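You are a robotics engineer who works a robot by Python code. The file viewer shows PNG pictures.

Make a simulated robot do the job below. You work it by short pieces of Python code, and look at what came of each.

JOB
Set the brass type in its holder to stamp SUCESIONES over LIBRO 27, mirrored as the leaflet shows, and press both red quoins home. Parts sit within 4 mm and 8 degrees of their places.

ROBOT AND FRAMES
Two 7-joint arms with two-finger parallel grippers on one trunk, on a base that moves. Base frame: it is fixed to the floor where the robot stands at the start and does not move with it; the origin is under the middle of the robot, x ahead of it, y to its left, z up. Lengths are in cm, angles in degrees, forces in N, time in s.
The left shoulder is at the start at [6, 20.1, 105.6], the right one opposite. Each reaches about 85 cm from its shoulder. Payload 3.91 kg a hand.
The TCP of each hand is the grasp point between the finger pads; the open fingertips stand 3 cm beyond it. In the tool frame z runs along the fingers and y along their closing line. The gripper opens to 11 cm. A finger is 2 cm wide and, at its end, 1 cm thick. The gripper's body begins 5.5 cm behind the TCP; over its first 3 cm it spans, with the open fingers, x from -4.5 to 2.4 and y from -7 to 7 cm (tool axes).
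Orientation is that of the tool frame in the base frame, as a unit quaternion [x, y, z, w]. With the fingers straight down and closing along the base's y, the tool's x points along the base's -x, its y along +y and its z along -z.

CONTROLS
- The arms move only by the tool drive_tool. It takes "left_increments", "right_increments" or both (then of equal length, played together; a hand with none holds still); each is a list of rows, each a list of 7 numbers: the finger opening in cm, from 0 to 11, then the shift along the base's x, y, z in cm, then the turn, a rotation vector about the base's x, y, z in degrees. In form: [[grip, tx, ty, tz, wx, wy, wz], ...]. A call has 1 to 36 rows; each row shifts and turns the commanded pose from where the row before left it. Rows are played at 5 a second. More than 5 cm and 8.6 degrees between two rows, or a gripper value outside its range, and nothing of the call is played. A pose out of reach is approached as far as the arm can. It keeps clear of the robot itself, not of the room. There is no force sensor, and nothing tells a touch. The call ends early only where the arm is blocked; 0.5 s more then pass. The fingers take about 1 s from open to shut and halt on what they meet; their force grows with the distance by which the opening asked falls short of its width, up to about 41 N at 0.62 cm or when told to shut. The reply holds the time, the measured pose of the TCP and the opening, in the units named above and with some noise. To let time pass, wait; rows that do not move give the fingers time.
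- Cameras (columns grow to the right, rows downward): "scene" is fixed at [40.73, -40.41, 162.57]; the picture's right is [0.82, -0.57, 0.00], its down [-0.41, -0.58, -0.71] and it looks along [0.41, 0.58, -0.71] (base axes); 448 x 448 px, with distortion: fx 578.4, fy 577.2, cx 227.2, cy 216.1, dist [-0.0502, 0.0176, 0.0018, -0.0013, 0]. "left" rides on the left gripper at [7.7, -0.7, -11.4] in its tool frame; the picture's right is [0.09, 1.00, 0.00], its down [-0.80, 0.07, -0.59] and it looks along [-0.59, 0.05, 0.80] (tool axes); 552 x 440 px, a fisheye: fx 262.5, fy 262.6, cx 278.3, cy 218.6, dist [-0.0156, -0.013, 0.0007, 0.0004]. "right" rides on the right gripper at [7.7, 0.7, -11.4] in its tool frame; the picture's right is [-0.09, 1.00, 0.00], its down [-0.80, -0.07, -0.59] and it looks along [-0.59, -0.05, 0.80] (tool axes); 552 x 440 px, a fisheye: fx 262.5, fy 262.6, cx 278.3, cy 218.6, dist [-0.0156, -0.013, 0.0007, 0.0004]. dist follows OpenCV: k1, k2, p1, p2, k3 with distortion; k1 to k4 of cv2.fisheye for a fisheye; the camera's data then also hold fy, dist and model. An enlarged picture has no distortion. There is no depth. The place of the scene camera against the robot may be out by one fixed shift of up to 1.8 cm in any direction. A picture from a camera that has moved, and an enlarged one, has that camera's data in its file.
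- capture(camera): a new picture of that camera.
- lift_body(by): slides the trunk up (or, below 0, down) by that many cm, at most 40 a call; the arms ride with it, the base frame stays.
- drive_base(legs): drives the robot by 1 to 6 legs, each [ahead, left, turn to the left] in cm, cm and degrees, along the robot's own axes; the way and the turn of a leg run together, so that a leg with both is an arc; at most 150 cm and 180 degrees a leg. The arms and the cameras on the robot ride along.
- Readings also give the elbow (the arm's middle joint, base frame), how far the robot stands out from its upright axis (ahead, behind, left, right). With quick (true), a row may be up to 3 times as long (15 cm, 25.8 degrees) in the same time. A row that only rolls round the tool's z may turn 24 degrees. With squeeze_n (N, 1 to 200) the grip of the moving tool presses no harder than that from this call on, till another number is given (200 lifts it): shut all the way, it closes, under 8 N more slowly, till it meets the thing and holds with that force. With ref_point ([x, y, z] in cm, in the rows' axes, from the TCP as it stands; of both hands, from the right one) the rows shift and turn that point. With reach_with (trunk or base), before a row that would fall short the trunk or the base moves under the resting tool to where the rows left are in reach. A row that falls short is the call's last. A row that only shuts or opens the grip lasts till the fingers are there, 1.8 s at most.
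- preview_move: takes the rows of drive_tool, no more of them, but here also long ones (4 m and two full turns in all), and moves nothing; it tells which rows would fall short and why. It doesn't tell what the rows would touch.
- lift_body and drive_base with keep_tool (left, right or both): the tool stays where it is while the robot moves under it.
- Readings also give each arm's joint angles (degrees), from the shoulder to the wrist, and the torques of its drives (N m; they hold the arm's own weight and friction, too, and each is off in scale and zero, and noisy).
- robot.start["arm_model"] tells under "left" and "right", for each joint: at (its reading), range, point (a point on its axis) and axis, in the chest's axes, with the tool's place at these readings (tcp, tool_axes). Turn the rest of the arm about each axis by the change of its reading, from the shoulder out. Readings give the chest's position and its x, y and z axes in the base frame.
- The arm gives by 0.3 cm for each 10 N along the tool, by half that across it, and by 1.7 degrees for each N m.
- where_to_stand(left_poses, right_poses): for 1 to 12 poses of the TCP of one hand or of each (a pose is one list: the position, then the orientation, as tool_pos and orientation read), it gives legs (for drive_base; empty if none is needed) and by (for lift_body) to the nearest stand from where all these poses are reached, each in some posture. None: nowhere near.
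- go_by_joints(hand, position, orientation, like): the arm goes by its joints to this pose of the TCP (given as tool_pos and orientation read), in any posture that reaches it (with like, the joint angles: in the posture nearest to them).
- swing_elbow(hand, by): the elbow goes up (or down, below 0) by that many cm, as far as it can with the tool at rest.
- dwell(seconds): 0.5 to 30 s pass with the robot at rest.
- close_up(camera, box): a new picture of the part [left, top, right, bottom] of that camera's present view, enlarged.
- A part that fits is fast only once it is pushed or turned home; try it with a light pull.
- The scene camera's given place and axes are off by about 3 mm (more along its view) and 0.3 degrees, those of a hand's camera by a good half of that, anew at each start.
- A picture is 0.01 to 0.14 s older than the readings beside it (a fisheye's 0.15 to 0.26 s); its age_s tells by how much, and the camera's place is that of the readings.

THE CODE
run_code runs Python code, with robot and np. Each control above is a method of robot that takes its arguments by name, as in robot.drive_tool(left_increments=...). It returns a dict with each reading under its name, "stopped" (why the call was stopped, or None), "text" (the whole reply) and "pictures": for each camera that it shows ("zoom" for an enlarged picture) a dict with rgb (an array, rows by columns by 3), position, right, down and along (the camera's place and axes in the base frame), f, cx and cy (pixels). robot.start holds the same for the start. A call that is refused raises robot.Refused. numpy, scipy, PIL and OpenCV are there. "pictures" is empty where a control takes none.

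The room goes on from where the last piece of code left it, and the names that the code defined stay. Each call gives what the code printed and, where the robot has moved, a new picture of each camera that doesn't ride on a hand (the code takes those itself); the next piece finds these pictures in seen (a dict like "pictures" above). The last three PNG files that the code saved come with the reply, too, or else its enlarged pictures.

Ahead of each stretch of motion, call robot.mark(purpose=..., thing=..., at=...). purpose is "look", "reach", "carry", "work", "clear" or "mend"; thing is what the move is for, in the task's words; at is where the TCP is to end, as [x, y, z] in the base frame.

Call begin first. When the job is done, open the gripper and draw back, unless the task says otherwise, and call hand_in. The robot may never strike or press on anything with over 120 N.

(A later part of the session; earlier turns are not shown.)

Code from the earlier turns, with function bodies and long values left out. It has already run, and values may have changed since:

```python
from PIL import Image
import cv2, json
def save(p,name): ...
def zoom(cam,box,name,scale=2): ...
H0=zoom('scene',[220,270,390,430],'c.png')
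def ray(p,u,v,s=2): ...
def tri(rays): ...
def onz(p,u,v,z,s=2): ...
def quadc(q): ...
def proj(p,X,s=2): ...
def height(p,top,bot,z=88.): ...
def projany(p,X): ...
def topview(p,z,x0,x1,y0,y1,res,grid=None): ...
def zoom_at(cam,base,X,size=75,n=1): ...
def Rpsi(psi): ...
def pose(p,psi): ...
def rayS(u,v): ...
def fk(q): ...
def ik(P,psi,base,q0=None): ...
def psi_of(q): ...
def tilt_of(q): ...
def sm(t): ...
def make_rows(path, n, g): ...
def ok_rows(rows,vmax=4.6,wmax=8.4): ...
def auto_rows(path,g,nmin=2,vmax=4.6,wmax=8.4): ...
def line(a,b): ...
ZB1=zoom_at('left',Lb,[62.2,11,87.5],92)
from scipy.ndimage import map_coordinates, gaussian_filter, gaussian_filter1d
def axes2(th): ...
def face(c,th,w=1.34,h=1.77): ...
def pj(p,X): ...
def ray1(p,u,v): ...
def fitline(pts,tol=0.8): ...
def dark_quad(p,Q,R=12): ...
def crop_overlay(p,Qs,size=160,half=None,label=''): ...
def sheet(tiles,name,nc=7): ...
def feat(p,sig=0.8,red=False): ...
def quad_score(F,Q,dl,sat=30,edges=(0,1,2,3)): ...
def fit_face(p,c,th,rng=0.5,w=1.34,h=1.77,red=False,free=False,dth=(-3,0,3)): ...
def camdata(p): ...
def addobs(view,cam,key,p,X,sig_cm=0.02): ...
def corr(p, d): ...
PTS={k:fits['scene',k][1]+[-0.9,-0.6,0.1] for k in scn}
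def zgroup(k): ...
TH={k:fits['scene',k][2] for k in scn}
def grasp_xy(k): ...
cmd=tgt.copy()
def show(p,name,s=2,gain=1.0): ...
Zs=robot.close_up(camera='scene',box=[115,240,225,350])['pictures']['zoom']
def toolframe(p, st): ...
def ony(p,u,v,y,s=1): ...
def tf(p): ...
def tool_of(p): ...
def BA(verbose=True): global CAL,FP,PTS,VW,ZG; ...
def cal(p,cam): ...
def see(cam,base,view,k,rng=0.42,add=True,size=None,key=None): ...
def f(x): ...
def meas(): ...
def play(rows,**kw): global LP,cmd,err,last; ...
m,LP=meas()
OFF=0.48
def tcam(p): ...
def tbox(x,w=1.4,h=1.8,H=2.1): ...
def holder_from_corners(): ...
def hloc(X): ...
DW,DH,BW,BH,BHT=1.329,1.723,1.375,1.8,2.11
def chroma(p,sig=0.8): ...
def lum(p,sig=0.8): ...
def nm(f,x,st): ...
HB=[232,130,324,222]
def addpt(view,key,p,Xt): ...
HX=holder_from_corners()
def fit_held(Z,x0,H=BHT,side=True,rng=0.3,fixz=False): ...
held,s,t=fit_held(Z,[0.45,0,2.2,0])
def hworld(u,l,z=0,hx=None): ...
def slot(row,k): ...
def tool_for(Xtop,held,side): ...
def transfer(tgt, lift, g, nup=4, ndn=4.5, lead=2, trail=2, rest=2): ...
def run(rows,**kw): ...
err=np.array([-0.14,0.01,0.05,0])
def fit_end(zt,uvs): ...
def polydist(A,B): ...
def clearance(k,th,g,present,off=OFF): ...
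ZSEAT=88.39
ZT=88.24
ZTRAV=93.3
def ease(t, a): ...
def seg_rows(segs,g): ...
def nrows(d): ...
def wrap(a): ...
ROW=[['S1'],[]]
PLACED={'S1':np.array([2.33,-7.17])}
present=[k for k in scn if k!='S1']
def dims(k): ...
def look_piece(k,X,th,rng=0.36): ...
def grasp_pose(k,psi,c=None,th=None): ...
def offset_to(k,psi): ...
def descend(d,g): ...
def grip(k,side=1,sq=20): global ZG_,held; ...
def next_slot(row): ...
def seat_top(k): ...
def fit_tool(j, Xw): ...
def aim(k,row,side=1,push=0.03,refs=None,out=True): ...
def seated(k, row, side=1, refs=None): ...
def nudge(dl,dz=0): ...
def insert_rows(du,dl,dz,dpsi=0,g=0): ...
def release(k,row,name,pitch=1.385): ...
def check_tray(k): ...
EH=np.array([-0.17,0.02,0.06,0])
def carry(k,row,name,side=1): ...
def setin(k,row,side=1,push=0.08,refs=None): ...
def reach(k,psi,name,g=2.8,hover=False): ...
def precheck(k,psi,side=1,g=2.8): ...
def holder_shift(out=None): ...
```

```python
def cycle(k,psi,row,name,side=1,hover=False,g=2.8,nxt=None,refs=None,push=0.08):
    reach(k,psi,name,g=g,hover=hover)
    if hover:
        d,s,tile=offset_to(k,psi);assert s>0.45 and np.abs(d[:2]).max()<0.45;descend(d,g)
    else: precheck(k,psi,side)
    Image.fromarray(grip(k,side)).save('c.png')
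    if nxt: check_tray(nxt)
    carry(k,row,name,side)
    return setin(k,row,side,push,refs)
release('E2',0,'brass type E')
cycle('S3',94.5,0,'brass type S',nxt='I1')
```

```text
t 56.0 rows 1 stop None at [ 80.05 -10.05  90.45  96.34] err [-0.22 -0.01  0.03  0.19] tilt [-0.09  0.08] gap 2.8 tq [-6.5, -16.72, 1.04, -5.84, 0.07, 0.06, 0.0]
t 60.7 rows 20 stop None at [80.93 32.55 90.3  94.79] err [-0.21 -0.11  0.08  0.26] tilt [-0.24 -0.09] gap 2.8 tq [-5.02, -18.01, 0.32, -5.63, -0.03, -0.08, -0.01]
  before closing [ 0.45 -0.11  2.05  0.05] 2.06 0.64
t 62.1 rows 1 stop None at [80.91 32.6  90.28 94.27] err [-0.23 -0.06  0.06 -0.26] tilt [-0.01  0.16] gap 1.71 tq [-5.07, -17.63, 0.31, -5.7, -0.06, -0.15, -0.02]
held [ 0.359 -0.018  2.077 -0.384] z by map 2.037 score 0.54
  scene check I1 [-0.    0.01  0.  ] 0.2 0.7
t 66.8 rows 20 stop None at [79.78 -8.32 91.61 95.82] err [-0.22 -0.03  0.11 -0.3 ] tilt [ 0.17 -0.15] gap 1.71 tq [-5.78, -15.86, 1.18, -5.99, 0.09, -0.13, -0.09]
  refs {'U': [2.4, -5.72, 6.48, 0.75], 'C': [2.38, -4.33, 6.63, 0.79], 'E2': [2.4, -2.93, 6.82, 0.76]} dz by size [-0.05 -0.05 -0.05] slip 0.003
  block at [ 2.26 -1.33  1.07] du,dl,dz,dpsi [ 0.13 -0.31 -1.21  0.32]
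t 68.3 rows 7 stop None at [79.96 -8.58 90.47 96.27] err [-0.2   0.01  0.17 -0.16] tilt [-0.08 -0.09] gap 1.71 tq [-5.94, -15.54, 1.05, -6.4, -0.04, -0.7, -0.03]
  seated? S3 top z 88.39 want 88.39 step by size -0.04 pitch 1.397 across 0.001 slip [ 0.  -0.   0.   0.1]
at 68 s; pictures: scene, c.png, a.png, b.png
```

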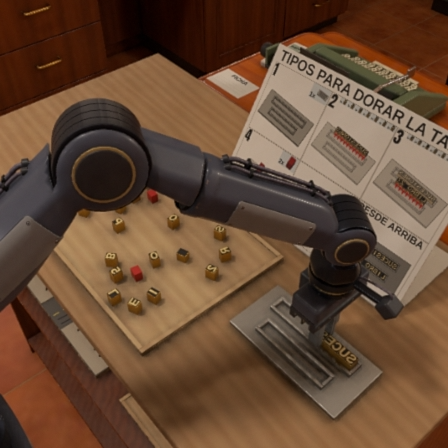

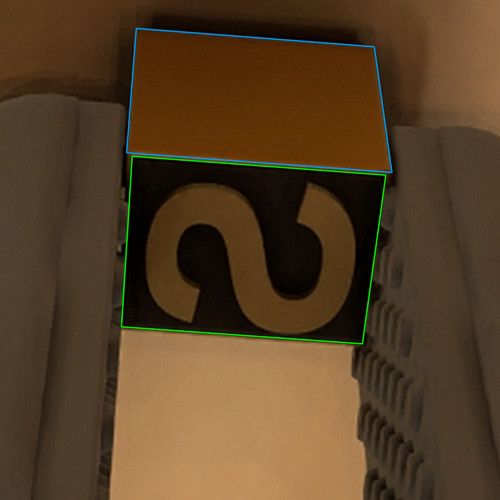

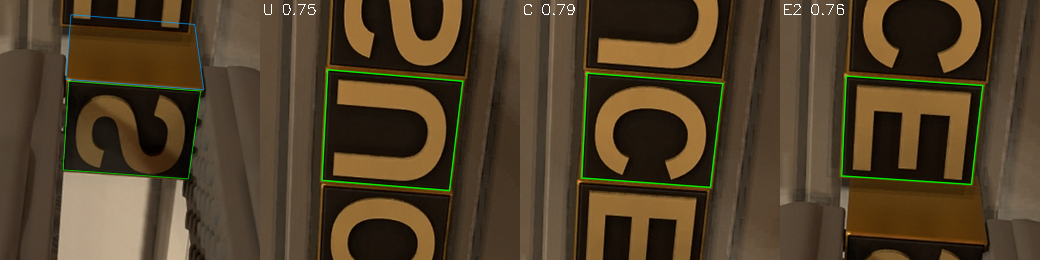

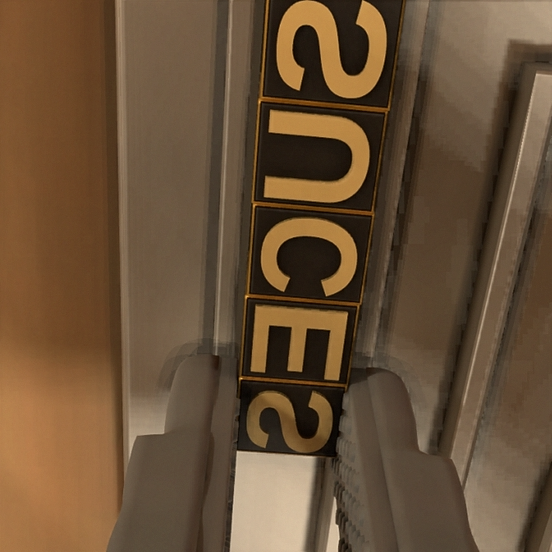

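```python
OFF=0.52;EH=np.array([-0.2,0.0,0.08,0])
def next_slot(row):
    if ROW[row]: return np.array([(HX[4]/2)*(1-2*row)+0.09,PLACED[ROW[row][-1]][1]+1.393])
    return np.array([-HX[4]/2+0.09,-5.77])
def okseat(S_): assert S_[0]<1.44 and abs(S_[1])<0.16 and abs(S_[2])<0.13,S_
release('S3',0,'brass type S')
okseat(cycle('I1',22,0,'brass type I',nxt='O2'))
release('I1',0,'brass type I')
okseat(cycle('O2',101,0,'brass type O',nxt='N'))
```

```text
t 69.6 rows 1 stop None at [80.01 -8.72 90.3  96.27] err [-0.15 -0.13 -0.   -0.16] tilt [-0.25  0.07] gap 2.82 tq [-6.12, -16.59, 0.83, -5.38, -0.01, -0.13, -0.05]
t 73.3 rows 18 stop None at [63.58 13.13 90.31 22.01] err [-0.09  0.04  0.09 -0.06] tilt [ 0.02 -0.11] gap 2.82 tq [-2.88, -9.78, 1.71, -3.96, 0.1, 0.07, -0.11]
  before closing [ 0.54  0.03  2.15 -0.08] 2.07 0.62
t 74.3 rows 1 stop None at [63.5  13.09 90.38 21.98] err [-0.17 -0.    0.16 -0.09] tilt [-0.11 -0.02] gap 1.7 tq [-2.94, -10.68, 1.72, -3.59, 0.04, -0.1, -0.07]
held [ 0.517 -0.015  2.036 -0.152] z by map 2.143 score 0.5
  scene check O2 [-0. -0.  0.] 0.6 0.48
t 78.1 rows 19 stop None at [79.66 -6.83 91.48 96.34] err [-0.25 -0.11  0.03 -0.  ] tilt [-0.08 -0.09] gap 1.69 tq [-6.02, -16.05, 1.26, -5.66, 0.04, 0.0, -0.06]
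  refs {'C': [2.24, -4.55, 6.53, 0.79], 'E2': [2.25, -3.15, 6.79, 0.78], 'S3': [2.26, -1.75, 6.64, 0.79]} dz by size [-0.   -0.02  0.02] slip 0.005
  block at [ 2.27 -0.04  0.93] du,dl,dz,dpsi [-0.02 -0.41 -1.09 -0.02]
t 79.6 rows 7 stop None at [79.78 -7.13 90.43 96.34] err [-0.16 -0.    0.07 -0.01] tilt [-0.16 -0.01] gap 1.69 tq [-7.13, -15.68, 2.1, -5.83, 0.4, -0.28, -0.06]
  seated? I1 top z 88.39 want 88.39 step by size -0.01 pitch 1.388 across -0.028 slip [ 0.  -0.   0.  -0.1]
t 80.6 rows 1 stop None at [79.77 -7.17 90.44 96.3 ] err [-0.17 -0.04  0.08 -0.04] tilt [-0.25  0.07] gap 2.8 tq [-5.89, -16.02, 1.1, -5.63, 0.04, 0.0, -0.06]
t 84.4 rows 18 stop None at [ 74.41  26.14  90.12 100.73] err [-0.12  0.09 -0.1  -0.18] tilt [0.16 0.02] gap 2.8 tq [-4.05, -14.16, 0.96, -5.37, 0.09, -0.06, -0.08]
  before closing [ 0.55 -0.11  2.11  0.08] 1.88 0.65
t 85.6 rows 1 stop None at [ 74.37  26.17  90.18 100.78] err [-0.15  0.12 -0.04 -0.12] tilt [0.07 0.09] gap 1.69 tq [-4.36, -14.37, 0.92, -5.19, 0.02, -0.02, -0.05]
held [ 0.499 -0.019  2.014  0.07 ] z by map 1.945 score 0.5
  scene check N [ 0.01 -0.01  0.  ] 0.3 0.54
t 89.3 rows 18 stop None at [79.57 -5.4  91.53 96.39] err [-0.17 -0.04  0.11 -0.18] tilt [-0.08 -0.09] gap 1.69 tq [-6.04, -15.99, 1.18, -5.75, 0.04, -0.01, -0.06]
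  refs {'E2': [2.41, -3.07, 6.53, 0.78], 'S3': [2.42, -1.67, 6.55, 0.79], 'I1': [2.42, -0.28, 6.56, 0.8]} dz by size [0.05 0.05 0.04] slip 0.003
  block at [2.4  1.41 0.98] du,dl,dz,dpsi [ 0.02 -0.39 -1.13  0.12]
t 90.8 rows 7 stop None at [79.63 -5.72 90.48 96.35] err [-0.18  0.02  0.19 -0.22] tilt [ 0. -0.] gap 1.69 tq [-5.86, -15.54, 1.36, -5.23, 0.11, -0.17, -0.06]
  seated? O2 top z 88.47 want 88.39 step by size 0.0 pitch 1.393 across -0.002 slip [ 0.   -0.    0.   -0.04]
at 91 s; pictures: scene, c.png, a.png, b.png
```

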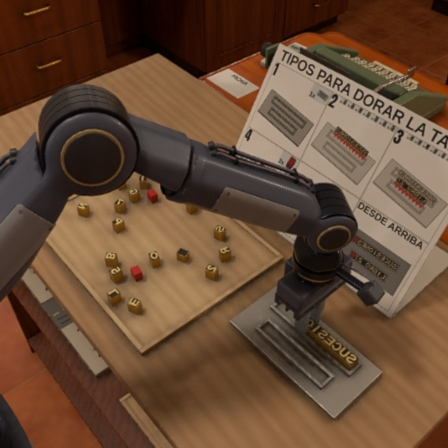

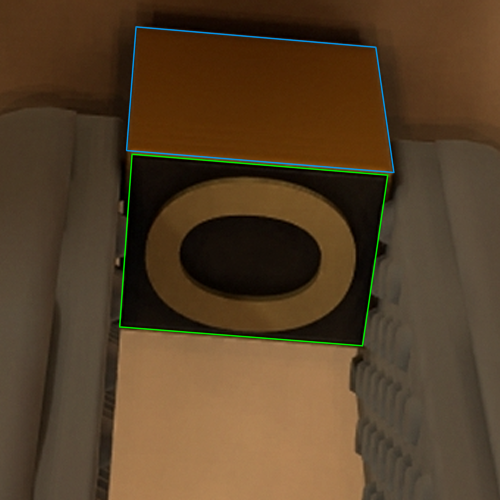

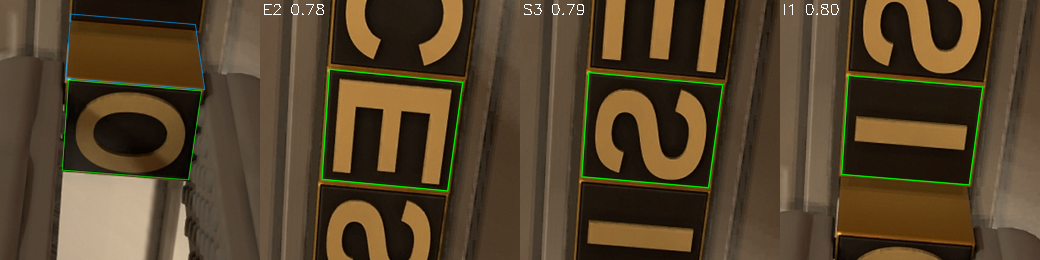

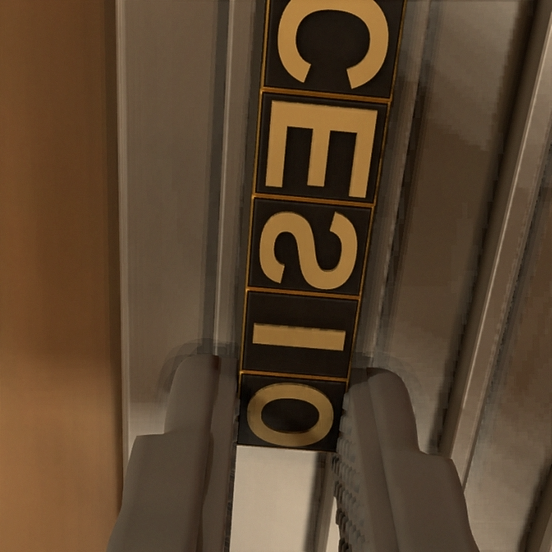

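```python
release('O2',0,'brass type O')
okseat(cycle('N',34,0,'brass type N',nxt='E1'))
release('N',0,'brass type N')
okseat(cycle('E1',26.7,0,'brass type E',nxt='S2'))
```

```text
t 91.6 rows 1 stop None at [79.63 -5.77 90.31 96.41] err [-0.18 -0.04  0.02 -0.15] tilt [-0.08 -0.09] gap 2.82 tq [-5.83, -15.96, 1.19, -5.12, 0.05, -0.07, -0.06]
t 96.5 rows 21 stop None at [62.76 38.16 90.26 33.59] err [-0.06  0.04  0.04 -0.24] tilt [ 0.07 -0.22] gap 2.82 tq [-2.36, -13.96, 0.94, -4.75, 0.03, 0.03, -0.05]
  before closing [ 0.39  0.05  2.04 -0.61] 2.02 0.69
t 98.0 rows 1 stop None at [62.69 38.14 90.28 33.68] err [-0.13  0.02  0.06 -0.15] tilt [-0.26 -0.32] gap 1.69 tq [-2.85, -13.88, 0.94, -4.46, -0.05, -0.05, -0.01]
held [ 0.361 -0.019  2.003 -0.38 ] z by map 2.044 score 0.5
  scene check E1 [0.   0.01 0.  ] 0.6 0.69
t 103.0 rows 21 stop None at [79.42 -4.11 91.41 95.87] err [-0.18 -0.01  0.   -0.25] tilt [-0.01  0.16] gap 1.69 tq [-5.69, -15.82, 1.38, -5.48, 0.06, -0.03, -0.08]
  refs {'S3': [2.39, -1.53, 6.35, 0.82], 'I1': [2.39, -0.14, 6.34, 0.83], 'O2': [2.39, 1.25, 6.37, 0.78]} dz by size [0.04 0.01 0.01] slip 0.003
  block at [2.39 2.83 0.91] du,dl,dz,dpsi [-0.   -0.27 -1.04  0.29]
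t 104.4 rows 7 stop None at [79.47 -4.47 90.53 95.87] err [-0.16 -0.09  0.16 -0.25] tilt [-0.09  0.08] gap 1.69 tq [-5.92, -15.71, 1.19, -5.53, -0.02, -0.21, -0.05]
  seated? N top z 88.53 want 88.39 step by size 0.04 pitch 1.426 across -0.033 slip [ 0.    0.    0.   -0.07]
t 105.4 rows 1 stop None at [79.48 -4.47 90.56 95.86] err [-0.16 -0.1   0.19 -0.25] tilt [-0.09  0.08] gap 2.8 tq [-5.82, -15.88, 1.29, -5.19, 0.04, -0.03, -0.05]
t 109.2 rows 18 stop None at [59.89 13.15 90.26 26.58] err [-0.25  0.02  0.04 -0.1 ] tilt [ 0.03 -0.11] gap 2.8 tq [-2.68, -8.48, 1.36, -3.79, -0.02, -0.08, -0.02]
  before closing [ 0.4   0.04  2.25 -0.49] 2.02 0.61
t 110.2 rows 1 stop None at [59.83 13.13 90.24 26.6 ] err [-0.31  0.01  0.02 -0.09] tilt [-0.11 -0.03] gap 1.72 tq [-2.51, -8.85, 1.65, -3.86, 0.14, 0.07, -0.09]
held [ 0.362 -0.022  2.069 -0.132] z by map 2.002 score 0.52
  scene check S2 [-0.    0.01  0.  ] -0.2 0.74
t 114.1 rows 19 stop None at [79.19 -2.76 91.45 96.18] err [-0.25 -0.04 -0.03 -0.18] tilt [ 0.09 -0.08] gap 1.71 tq [-5.88, -15.63, 1.48, -5.42, 0.03, -0.02, -0.07]
  refs {'I1': [2.39, -0.29, 6.38, 0.78], 'O2': [2.38, 1.1, 6.45, 0.79], 'N': [2.38, 2.52, 6.16, 0.77]} dz by size [-0.03 -0.01 -0.02] slip 0.002
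  block at [2.31 4.18 0.96] du,dl,dz,dpsi [ 0.08 -0.36 -1.03  0.16]
t 115.6 rows 7 stop None at [79.33 -3.02 90.45 96.2 ] err [-0.23  0.05  0.01 -0.16] tilt [-0.16 -0.01] gap 1.71 tq [-6.84, -15.2, 2.29, -5.7, 0.38, -0.45, -0.05]
  seated? E1 top z 88.38 want 88.39 step by size 0.02 pitch 1.726 across 0.0 slip [0.   0.   0.   0.12]
Traceback (most recent call last):
  File "code45", line 5, in <module>
    okseat(cycle('E1',26.7,0,'brass type E',nxt='S2'))
    ~~~~~~^^^^^^^^^^^^^^^^^^^^^^^^^^^^^^^^^^^^^^^^^^^^
  File "code44", line 6, in okseat
    def okseat(S_): assert S_[0]<1.44 and abs(S_[1])<0.16 and abs(S_[2])<0.13,S_
                           ^^^^^^^^^^^^^^^^^^^^^^^^^^^^^^^^^^^^^^^^^^^^^^^^^^
AssertionError: (np.float64(1.7259729316171295), np.float64(-0.007167771775783649), np.float64(0.01873258222587726))
at 116 s; pictures: scene, c.png, a.png, b.png
```

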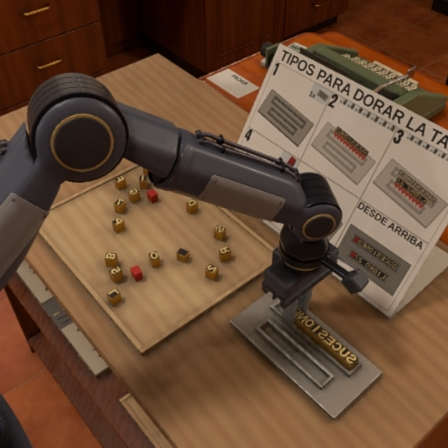

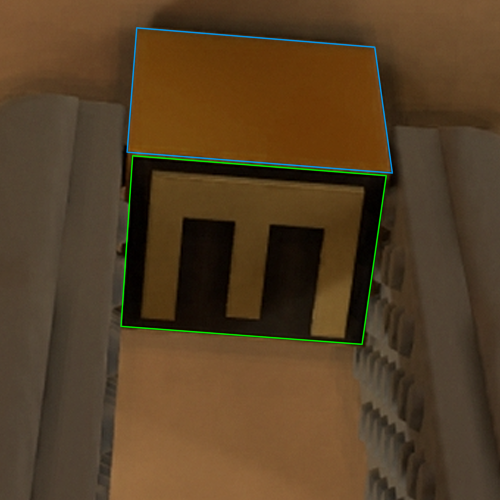

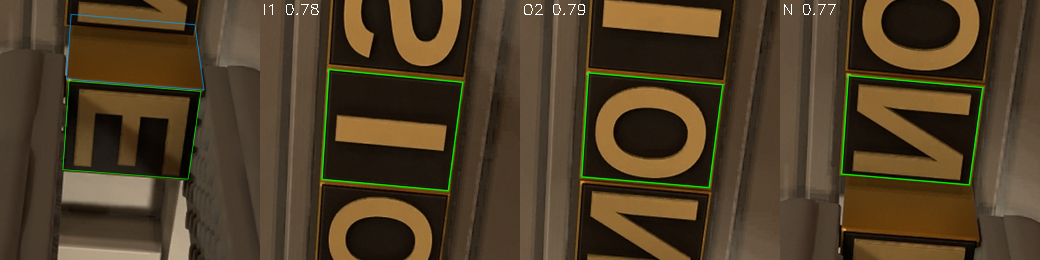

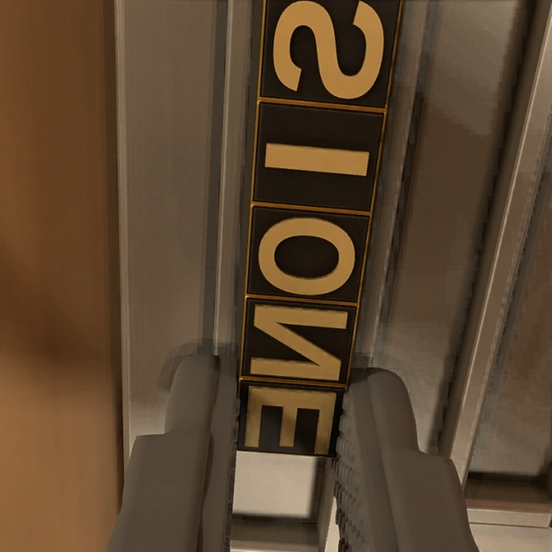

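```python
release('E1',0,'brass type E')
P,R=tool_of(LP)
for j in ROW[0][-3:]:
    X=hworld(*PLACED[j]);X[2]=P[2]-held[2]+0.05;c,t,s,tile=look_piece(j,X,HX[3],0.18);print(j,hloc(c).round(3),round(s,2))
reach('S2',22.2,'brass type S')
precheck('S2',22.2,-1)
Image.fromarray(grip('S2',-1)).save('c.png')
check_tray('L')
carry('S2',0,'brass type S',-1)
A=aim('S2',0,-1,0.08,refs=['O2','N'])
show(robot.close_up(camera='left',box=[208,110,348,250])['pictures']['zoom'],'b.png',s=2,gain=1.4)
```

```text
t 116.4 rows 1 stop None at [79.33 -3.18 90.42 96.15] err [-0.23 -0.11 -0.03 -0.21] tilt [-0.17  0.15] gap 2.81 tq [-5.72, -15.9, 1.3, -5.05, 0.03, -0.12, -0.04]
O2 [2.377 1.164 1.561] 0.82
N [2.35  2.564 1.561] 0.71
E1 [2.39  3.965 1.561] 0.68
t 120.1 rows 18 stop None at [79.24 18.14 90.24 22.35] err [-0.22  0.01  0.02  0.11] tilt [-0.13  0.09] gap 2.81 tq [-4.64, -15.98, 2.04, -4.77, 0.0, -0.09, -0.01]
  before closing [-0.55  0.01  2.29  0.47] 2.0 0.72
t 121.2 rows 1 stop None at [79.29 18.1  90.27 22.37] err [-0.17 -0.03  0.05  0.14] tilt [-0.34 -0.07] gap 1.69 tq [-3.86, -14.77, 2.06, -5.04, -0.02, -0.01, -0.07]
held [-0.558 -0.015  2.065 -0.16 ] z by map 2.035 score 0.42
  scene check L [-0.01  0.    0.  ] 0.1 0.64
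t 125.9 rows 23 stop None at [ 79.14  -1.07  91.47 -83.54] err [-0.16  0.06 -0.    0.13] tilt [-0.09  0.08] gap 1.69 tq [-5.53, -16.05, 3.87, -4.42, 0.01, -0.04, -0.07]
  refs {'O2': [2.35, 1.49, 6.77, 0.39], 'N': [2.33, 2.48, 7.37, 0.4]} dz by size [0.5  0.22] slip 0.0
  block at [2.41 5.77 0.98] du,dl,dz,dpsi [-0.07 -0.61 -0.96 -0.1 ]
at 126 s; pictures: scene, c.png, a.png, b.png
```

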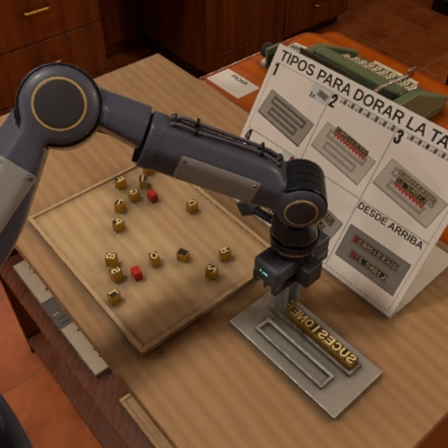

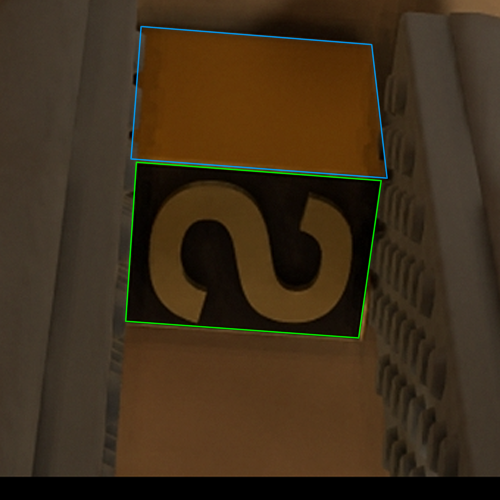

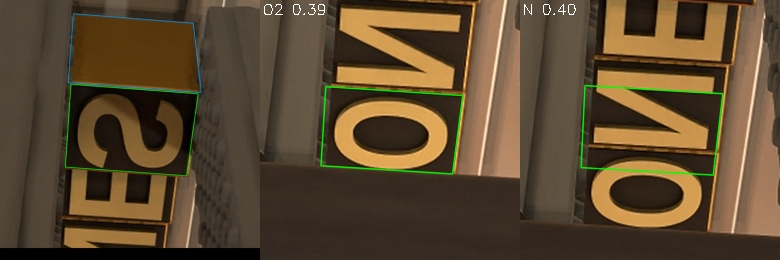

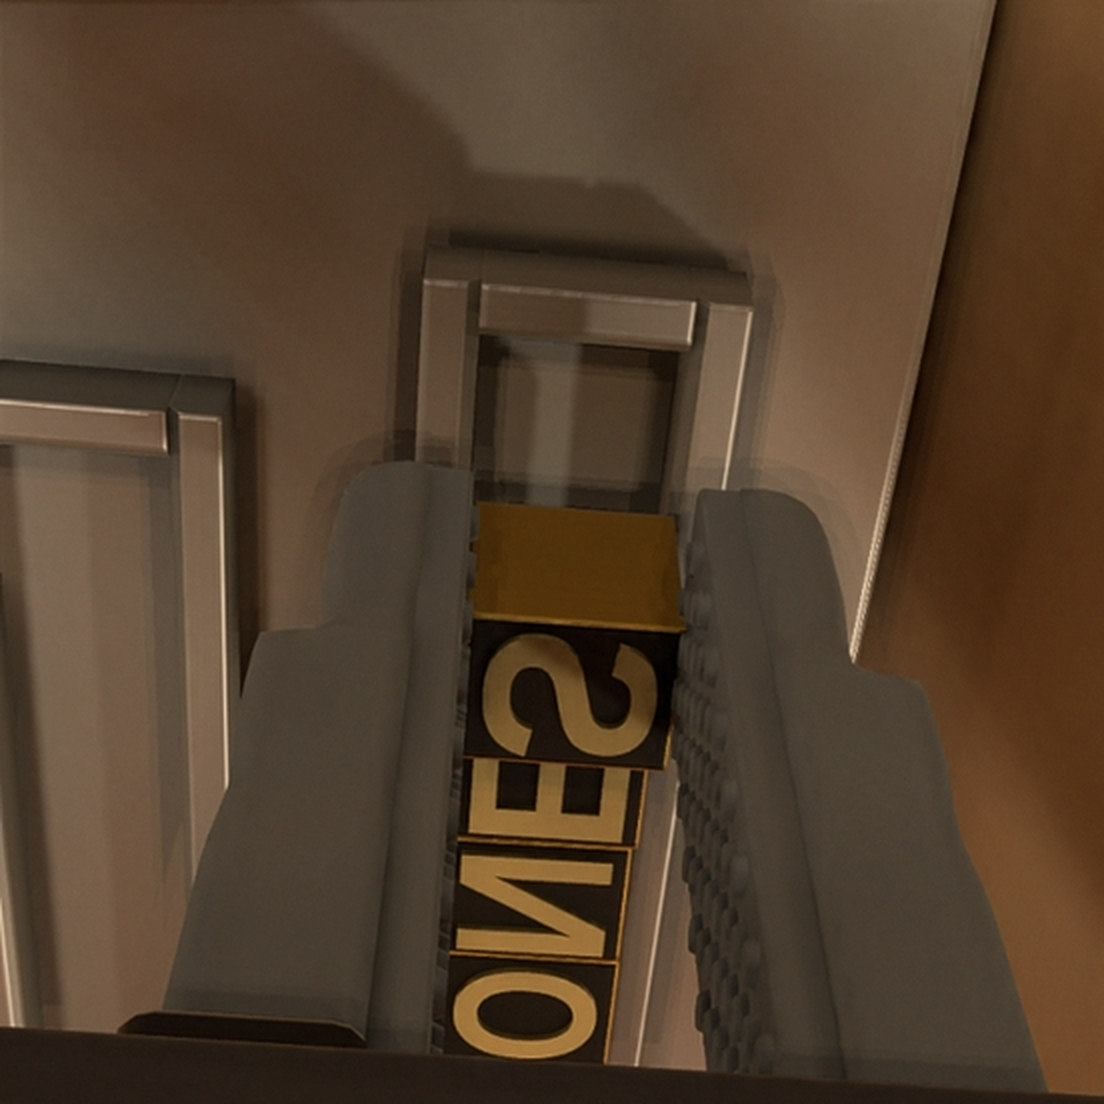

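```python
ZW=robot.close_up(camera='left',box=[208,110,348,250])['pictures']['zoom'];zw=cal(ZW,'left')
P,R=tool_of(LP);zm=(cmd+err)[2];zo=P[2]-zm;print('zo',zo)
for nm_,uv in(('seam EN',(465,838)),('seam EN',(635,848)),('seam NO',(452,953)),('seam NO',(617,962)),('E side',(644,780)),('N side',(632,860)),('N side',(622,950)),('O side',(609,1050))):
    print(nm_,hloc(onz(zw,*uv,ZSEAT+zo)).round(3))
e=fit_end(tcam(ZW),[(424,280),(753,306),(428,246),(749,273)]);print(hloc(P+R@e[:3]))
for uv in((424,280),(753,306),(481,333),(692,350)):print(hloc(onz(zw,*uv,ZSEAT-1.39+zo)).round(3))
print('block',hloc(P+R@(held[:3]+[0,0,1.6])))
def seam_fit(j):
    # the brass seam on the right of block j and the block's visible side, from the left end of the row
    P,R=tool_of(LP);z=seat_top(j)+P[2]-(cmd+err)[2];u,l=PLACED[j]
    X=hworld(u,l-0.7);X[2]=z;p=cal(zoom_at('left',cal(LP,'left'),X,92),'left');F=feat(p,0.8)
    def prof(pts):
        X=np.array([hworld(a,b) for a,b in pts]);X[:,2]=z;uv=pj(p,X);return map_coordinates(F,[uv[:,1],uv[:,0]],order=1)
    ls=np.arange(l-1.0,l-0.4,0.005);us=np.arange(u+0.6,u+1.2,0.005)
    sl=np.array([prof([(a,b) for a in np.linspace(u-0.55,u+0.7,25)]).mean() for b in ls])
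    su=np.array([prof([(a,b) for b in np.linspace(l-2.0,l+0.1,30)]).mean() for a in us])
    rid=lambda s,w:gaussian_filter1d(s,w)-gaussian_filter1d(s,w*3.5)
    a,b=rid(sl,4),rid(su,3)
    return us[b.argmax()]-0.88,ls[a.argmax()]+0.696,b.max(),a.max()
print(seam_fit('E1'),seam_fit('N'))
```

```text
zo 0.08937918755945873
seam EN [1.633 3.509 1.565]
seam EN [3.249 3.534 1.565]
seam NO [1.587 2.102 1.565]
seam NO [3.227 2.131 1.565]
E side [3.245 4.312 1.565]
N side [3.236 3.391 1.565]
N side [3.26  2.288 1.565]
O side [3.269 0.963 1.565]
[ 2.    -0.063  4.502 -0.332  0.842] [-0.6 -0.7  2.   0.2  0.6  0.8 -2.1 -0.1]
[2.36585175 8.32948207 0.14703007]
[0.942 8.325 0.175]
[3.775 8.347 0.175]
[1.457 7.903 0.175]
[3.302 7.912 0.175]
block [2.41243545 5.7693773  0.97770092]
(np.float64(2.338181859180911), np.float64(3.975999999999992), np.float64(14.7818810677973), np.float64(11.56784303966299)) (np.float64(2.3531818591809106), np.float64(2.817999999999987), np.float64(19.637522500654065), np.float64(12.316219300878089))
at 126 s; pictures: 447_zoom.png, 448_zoom.png, 449_zoom.png
```

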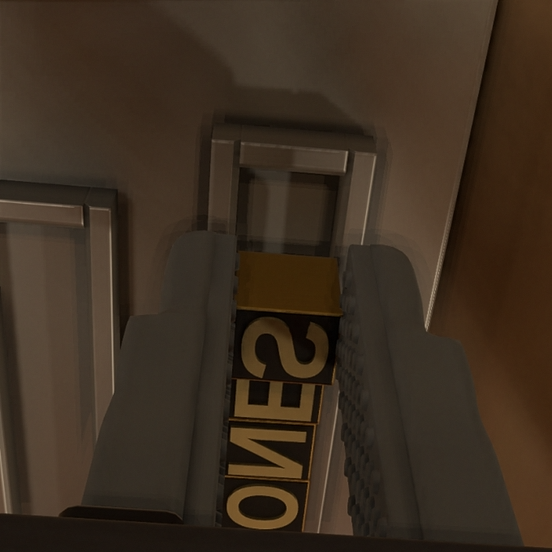

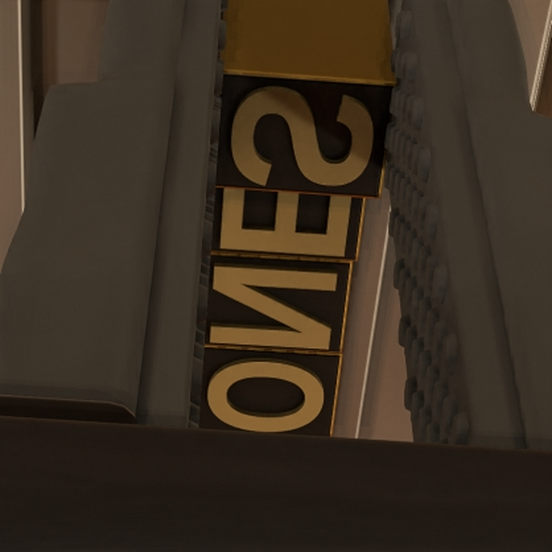

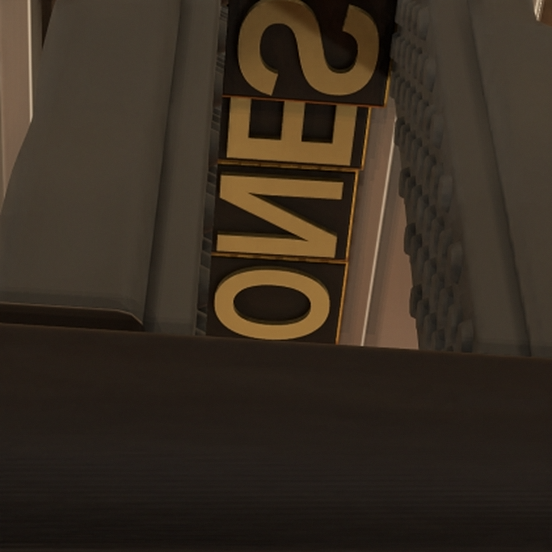

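```python
def seam_fit(j,lo=0.25):
    P,R=tool_of(LP);z=seat_top(j)+P[2]-(cmd+err)[2];u,l=PLACED[j];l=l+lo
    X=hworld(u,l-0.7);X[2]=z;p=cal(zoom_at('left',cal(LP,'left'),X,92),'left')
    im=gaussian_filter(p['rgb'].astype(float),(0.8,0.8,0));F=im[...,0]-2.4*im[...,2]
    def prof(pts):
        X=np.array([hworld(a,b) for a,b in pts]);X[:,2]=z;uv=pj(p,X);return map_coordinates(F,[uv[:,1],uv[:,0]],order=1)
    ls=np.arange(l-1.1,l-0.3,0.005);us=np.arange(u+0.5,u+1.25,0.005)
    sl=np.array([prof([(a,b) for a in np.linspace(u-0.55,u+0.7,25)]).mean() for b in ls])
    su=np.array([prof([(a,b) for b in np.linspace(l-2.0,l+0.1,30)]).mean() for a in us])
    rid=lambda s,w:gaussian_filter1d(s,w)-gaussian_filter1d(s,w*3.5)
    a,b=rid(sl,4),rid(su,3)
    return np.array([us[b.argmax()]-0.88,ls[a.argmax()]+0.696,b.max(),a.max()])
print(seam_fit('E1'),seam_fit('N'))
play(insert_rows(-0.045,-0.26,-1.06))
P,R=tool_of(LP);print('block',hloc(P+R@held[:3]),seam_fit('E1'),(cmd+err)[2]-held[2])
ZW=robot.close_up(camera='left',box=[222,130,334,242])['pictures']['zoom'];show(ZW,'b.png',gain=1.4)
```

```text
[ 2.74318186  4.221      19.06079788 10.50421637] [ 2.74318186  2.828      20.06269607 11.56286297]
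t 127.4 rows 7 stop None at [ 79.16  -1.33  90.37 -83.54] err [-0.12  0.07 -0.04  0.12] tilt [-0.09  0.08] gap 1.69 tq [-5.56, -15.84, 3.84, -4.27, 0.05, -0.09, -0.04]
block [2.41556819 5.49784705 1.44597743] [ 2.74318186  4.186      15.76775947  9.62333945] 88.30331275271902
at 127 s; pictures: scene, b.png
```

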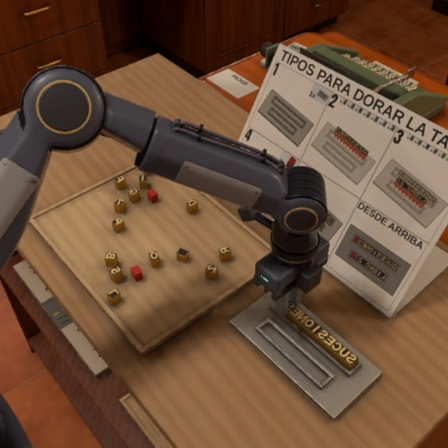

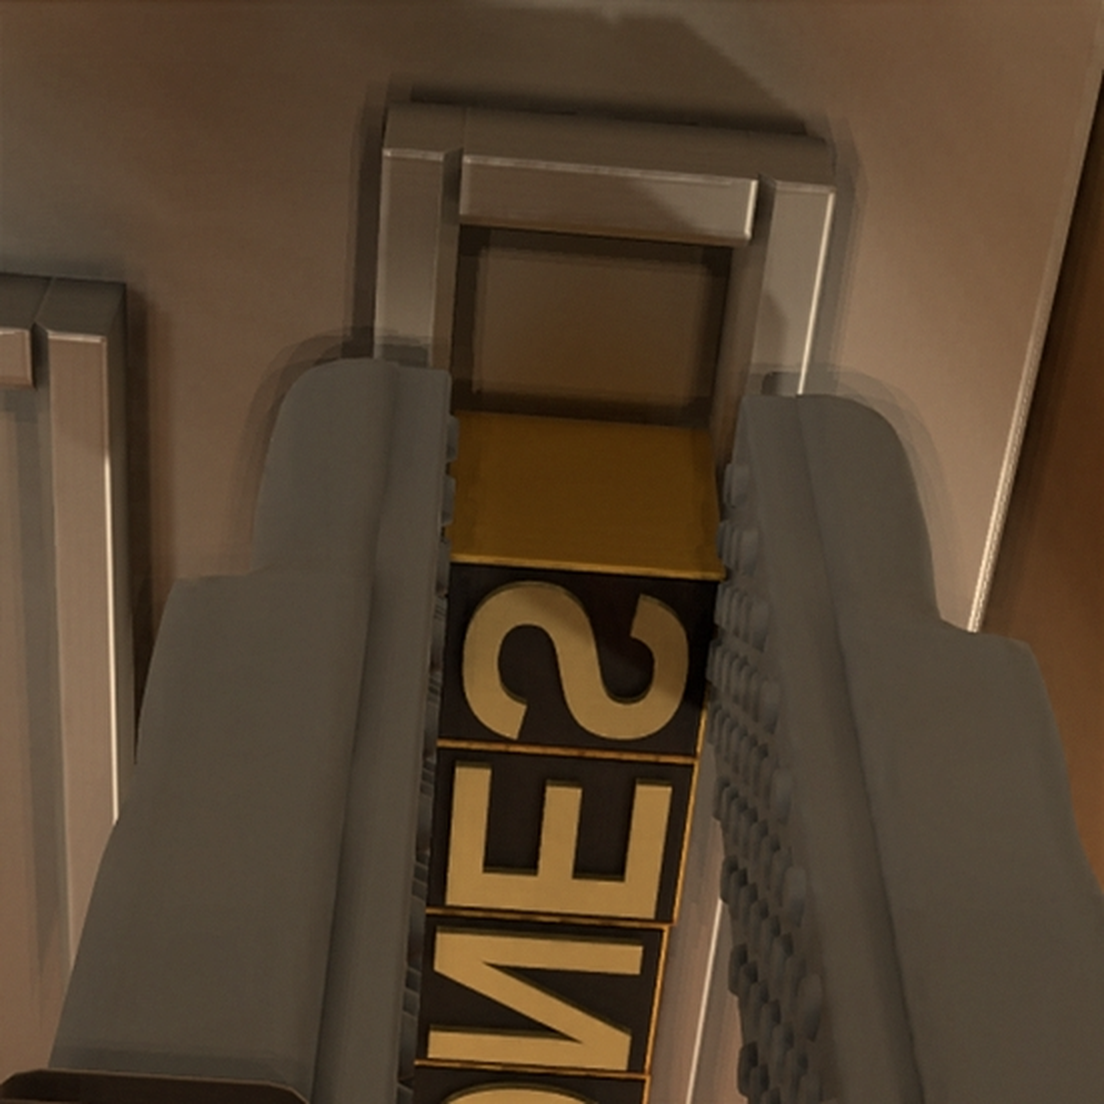

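```python
release('S2',0,'brass type S')
zb=corr(ZB1,CAL['left']+VW['Lb'])
x,e=tri([ray(zb,184,355),ray(cal(Zs,'scene'),226,869)]);print(x,e)
a=onz(zb,1090,72,x[2]);d=(a-x)/np.linalg.norm(a-x);print('rim inner edge to L centre',np.cross(d,PTS['L']-x)[2])
check_tray('L')
```

```text
t 128.3 rows 1 stop None at [ 79.17  -1.38  90.39 -83.54] err [-0.11  0.02 -0.03  0.12] tilt [-0.09  0.08] gap 2.82 tq [-5.21, -16.38, 3.92, -3.99, 0.07, -0.06, -0.07]
[57.11289163  6.10386905 86.32827114] [0.00790779006329314, 0.007907790063290388]
rim inner edge to L centre -1.4722549125725817
  scene check L [-0.01  0.    0.  ] 0.3 0.69
at 128 s; pictures: scene, 459_zoom.png
```

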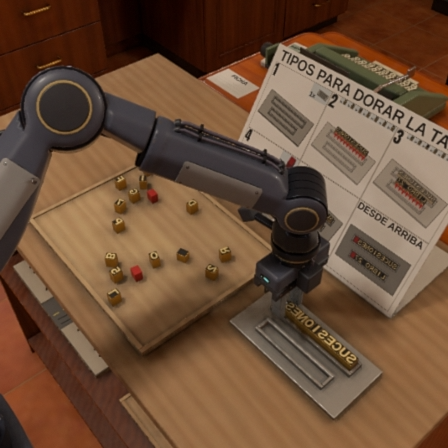

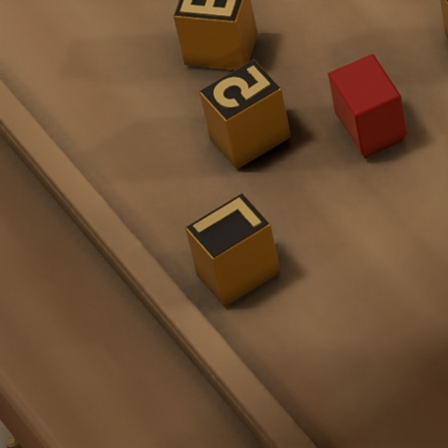

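```python
reach('L',-84.7,'brass type L')
precheck('L',-84.7)
Image.fromarray(grip('L')).save('c.png')
check_tray('I2')
carry('L',1,'brass type L')
Z=robot.close_up(camera='left',box=HB)['pictures']['zoom'];show(Z,'b.png',gain=1.4)
print(fit_held(Z,held,rng=0.08)[:2])
```

```text
t 131.4 rows 15 stop None at [ 57.74  15.83  90.26 -84.56] err [-0.11 -0.    0.04  0.17] tilt [0.08 0.08] gap 2.82 tq [-2.56, -9.07, 2.04, -3.6, 0.01, 0.08, -0.03]
  before closing [0.62 0.12 2.14 0.01] 2.02 0.63
t 132.6 rows 1 stop None at [ 57.71  15.89  90.27 -84.56] err [-0.15  0.06  0.05  0.17] tilt [-0.25  0.07] gap 1.73 tq [-2.06, -9.07, 1.94, -3.52, 0.02, 0.0, -0.06]
held [ 0.639 -0.022  2.036 -0.18 ] z by map 2.034 score 0.56
  scene check I2 [ 0.   -0.02  0.  ] -0.2 0.66
t 139.1 rows 32 stop None at [ 75.75 -12.59  91.36  96.04] err [-0.21  0.03 -0.08 -0.28] tilt [ 0. -0.] gap 1.72 tq [-5.79, -15.75, 2.05, -5.34, 0.05, -0.04, -0.08]
(array([ 0.63399534, -0.0193498 ,  2.04635022, -0.13856677]), np.float64(0.43247347046885326))
at 139 s; pictures: scene, c.png, b.png
```

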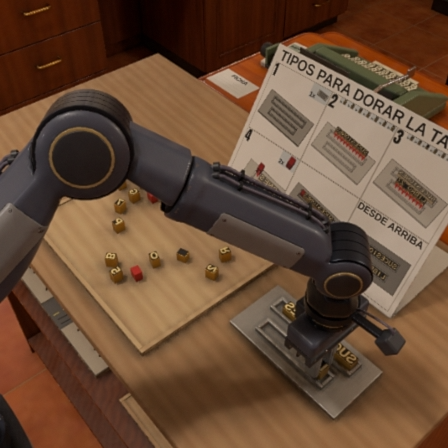

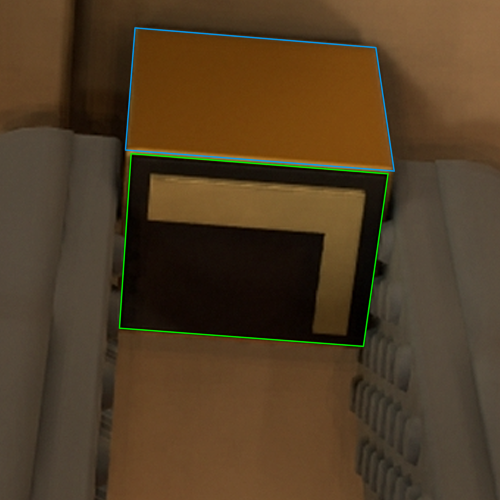

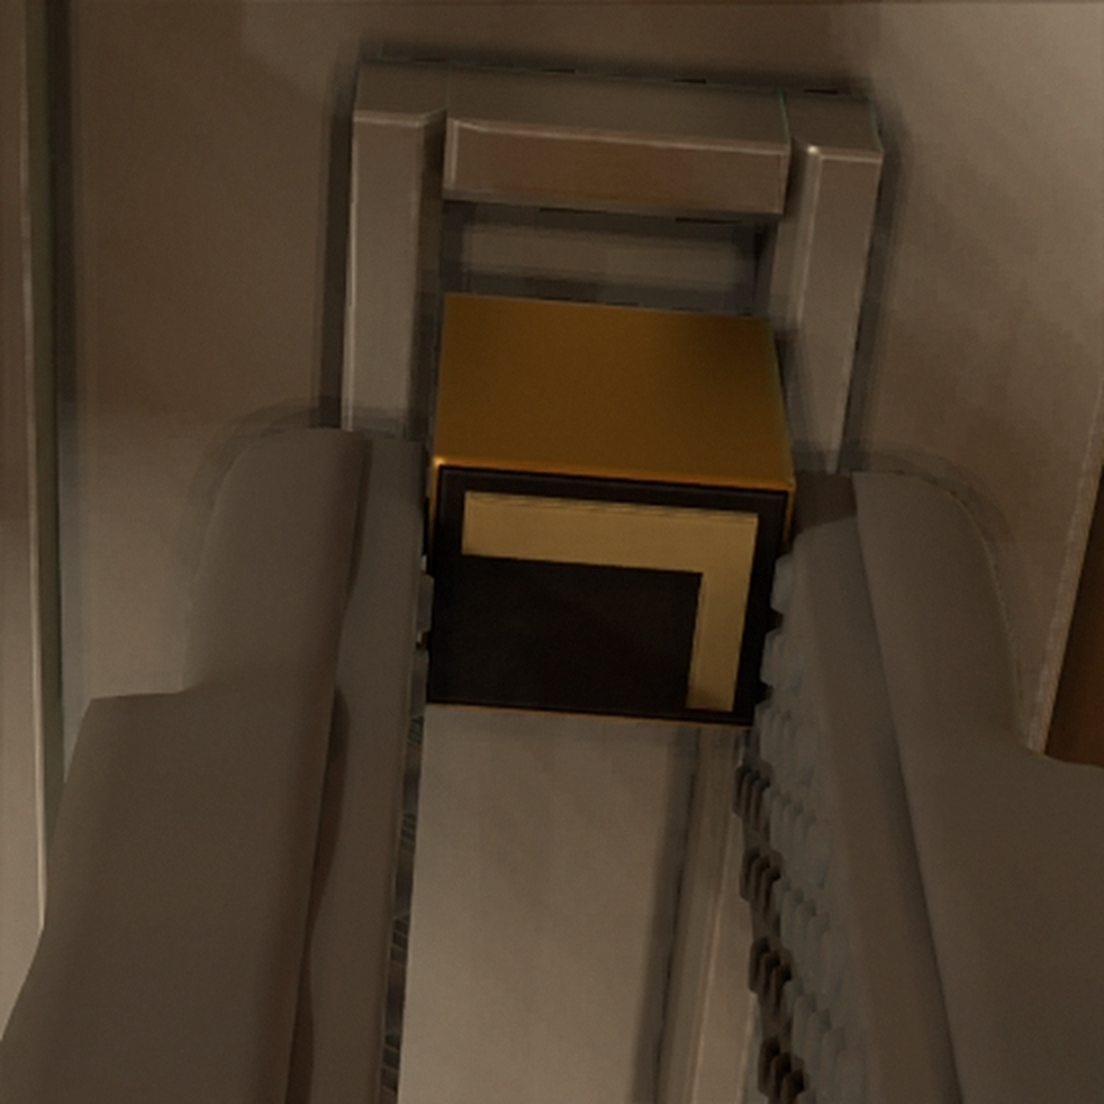

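```python
e=fit_end(tcam(Z),[(354,111),(883,152),(361,59),(873,99)])
du=-(e[1]-held[1]);dl=-((e[0]-0.5)-(held[0]+0.69))-0.02;dz=-(e[2]-1.39-held[2])-0.03
print(du,dl,dz,ZSEAT+held[2]-0.03-(cmd+err)[2])
dz=(dz+ZSEAT+held[2]-0.03-(cmd+err)[2])/2
assert abs(du)<0.2 and -0.6<dl<-0.1 and -1.25<dz<-0.9
play(insert_rows(du,dl,dz))
Z=robot.close_up(camera='left',box=HB)['pictures']['zoom'];show(Z,'b.png',gain=1.4)
print((cmd+err)[2]-held[2])
```

```text
[ 2.21  -0.042  4.382 -0.572  0.85 ] [-0.6 -0.3  1.7 -0.2  0.7  0.4 -1.8  0.2]
0.0202583806131265 -0.4008438269193262 -0.9856440040517291 -0.9668741973160451
t 140.6 rows 7 stop None at [ 75.83 -13.    90.46  96.03] err [-0.2   0.02 -0.01 -0.29] tilt [ 0. -0.] gap 1.72 tq [-6.04, -15.68, 2.23, -5.41, 0.1, -0.13, -0.05]
88.42436638760292
at 141 s; pictures: scene, b.png
```

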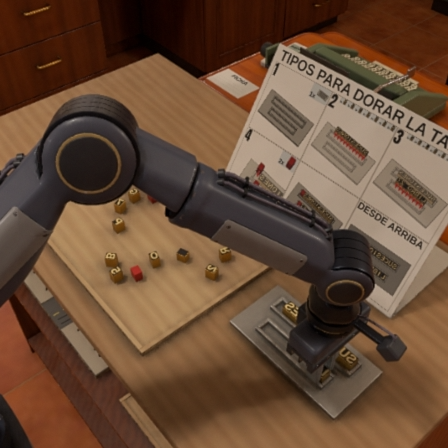

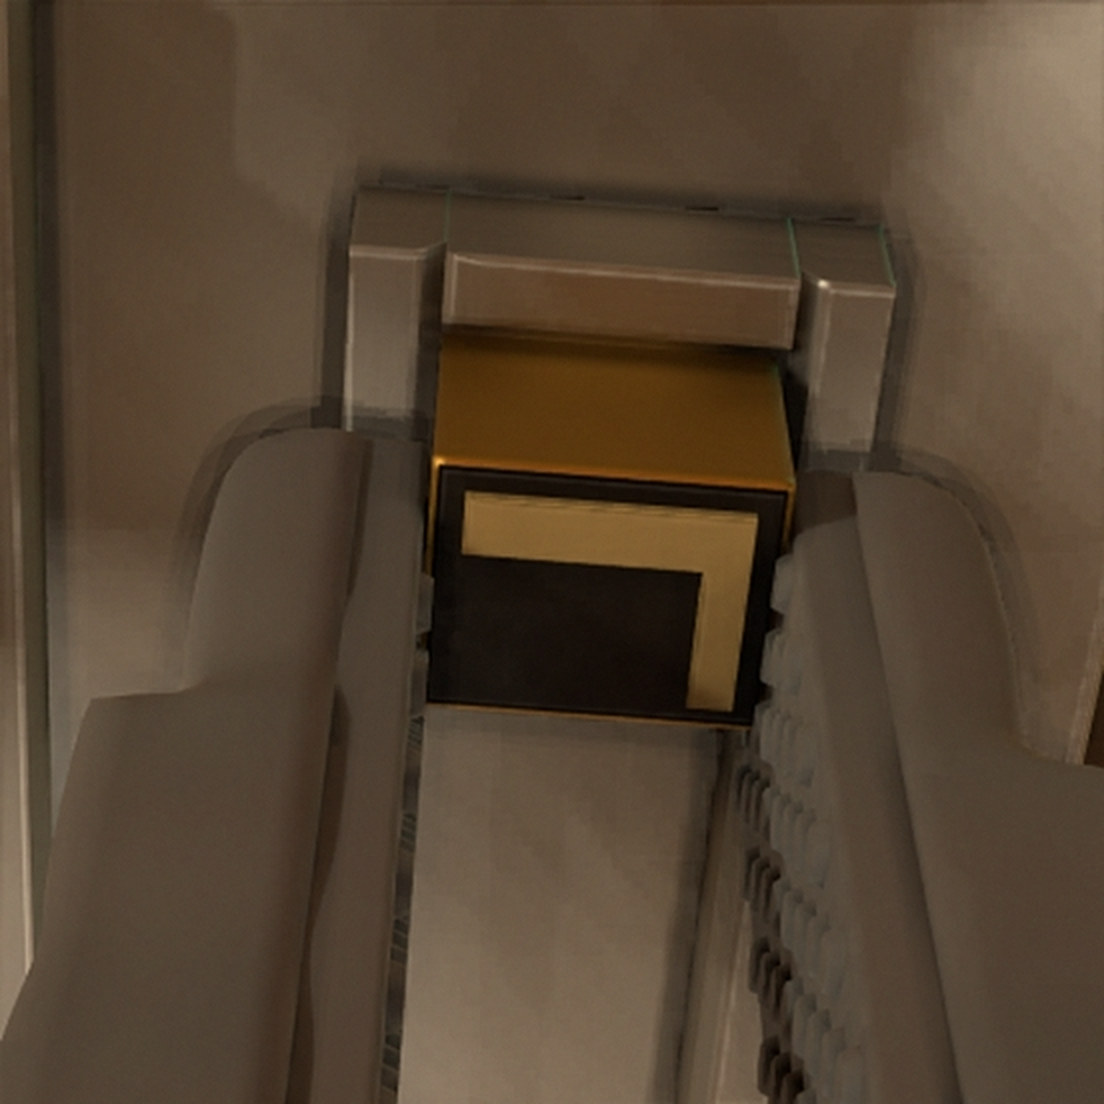

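```python
for k in('I2','B','7'):
    print(k,[clearance(k,TH[k]+a,2.5,present,0.5) for a in(0,180)])
release('L',1,'brass type L')
reach('I2',148.2,'brass type I',g=2.5,hover=True)
d,s,tile=offset_to('I2',148.2)
tl=[tile]
for j in('G','A'):
    c,t,s2,t2=look_piece(j,PTS[j],TH[j]);print(j,(c-PTS[j]).round(2),s2);tl.append(t2)
Image.fromarray(np.hstack(tl)).save('a.png')
show(robot.close_up(camera='left',box=[198,90,358,250])['pictures']['zoom'],'b.png',gain=1.3)
```

```text
I2 [(np.float64(0.38), 'G'), (np.float64(0.47), 'A')]
B [(np.float64(1.4), '5'), (np.float64(0.4), '5')]
7 [(np.float64(0.31), 'G'), (np.float64(0.15), 'G')]
t 141.4 rows 1 stop None at [ 75.83 -13.04  90.49  96.02] err [-0.19 -0.03  0.02 -0.3 ] tilt [-0.01  0.16] gap 2.82 tq [-5.66, -15.95, 1.94, -5.09, 0.04, -0.07, -0.07]
t 146.3 rows 22 stop None at [ 74.84  38.64  91.81 148.03] err [-0.15  0.09 -0.01 -0.19] tilt [0.14 0.08] gap 2.51 tq [-3.9, -16.67, 0.46, -5.74, 0.05, -0.02, -0.06]
I2 seen-map [0.25 0.12 0.02] 0.0 score 0.83 in tool [ 0.66 -0.17  3.58] to go [ 0.22  0.08 -1.51  0.25]
G [0.24 0.12 0.  ] 0.42735868174078673
A [0.25 0.14 0.  ] 0.794749695082683
at 146 s; pictures: scene, a.png, b.png
```

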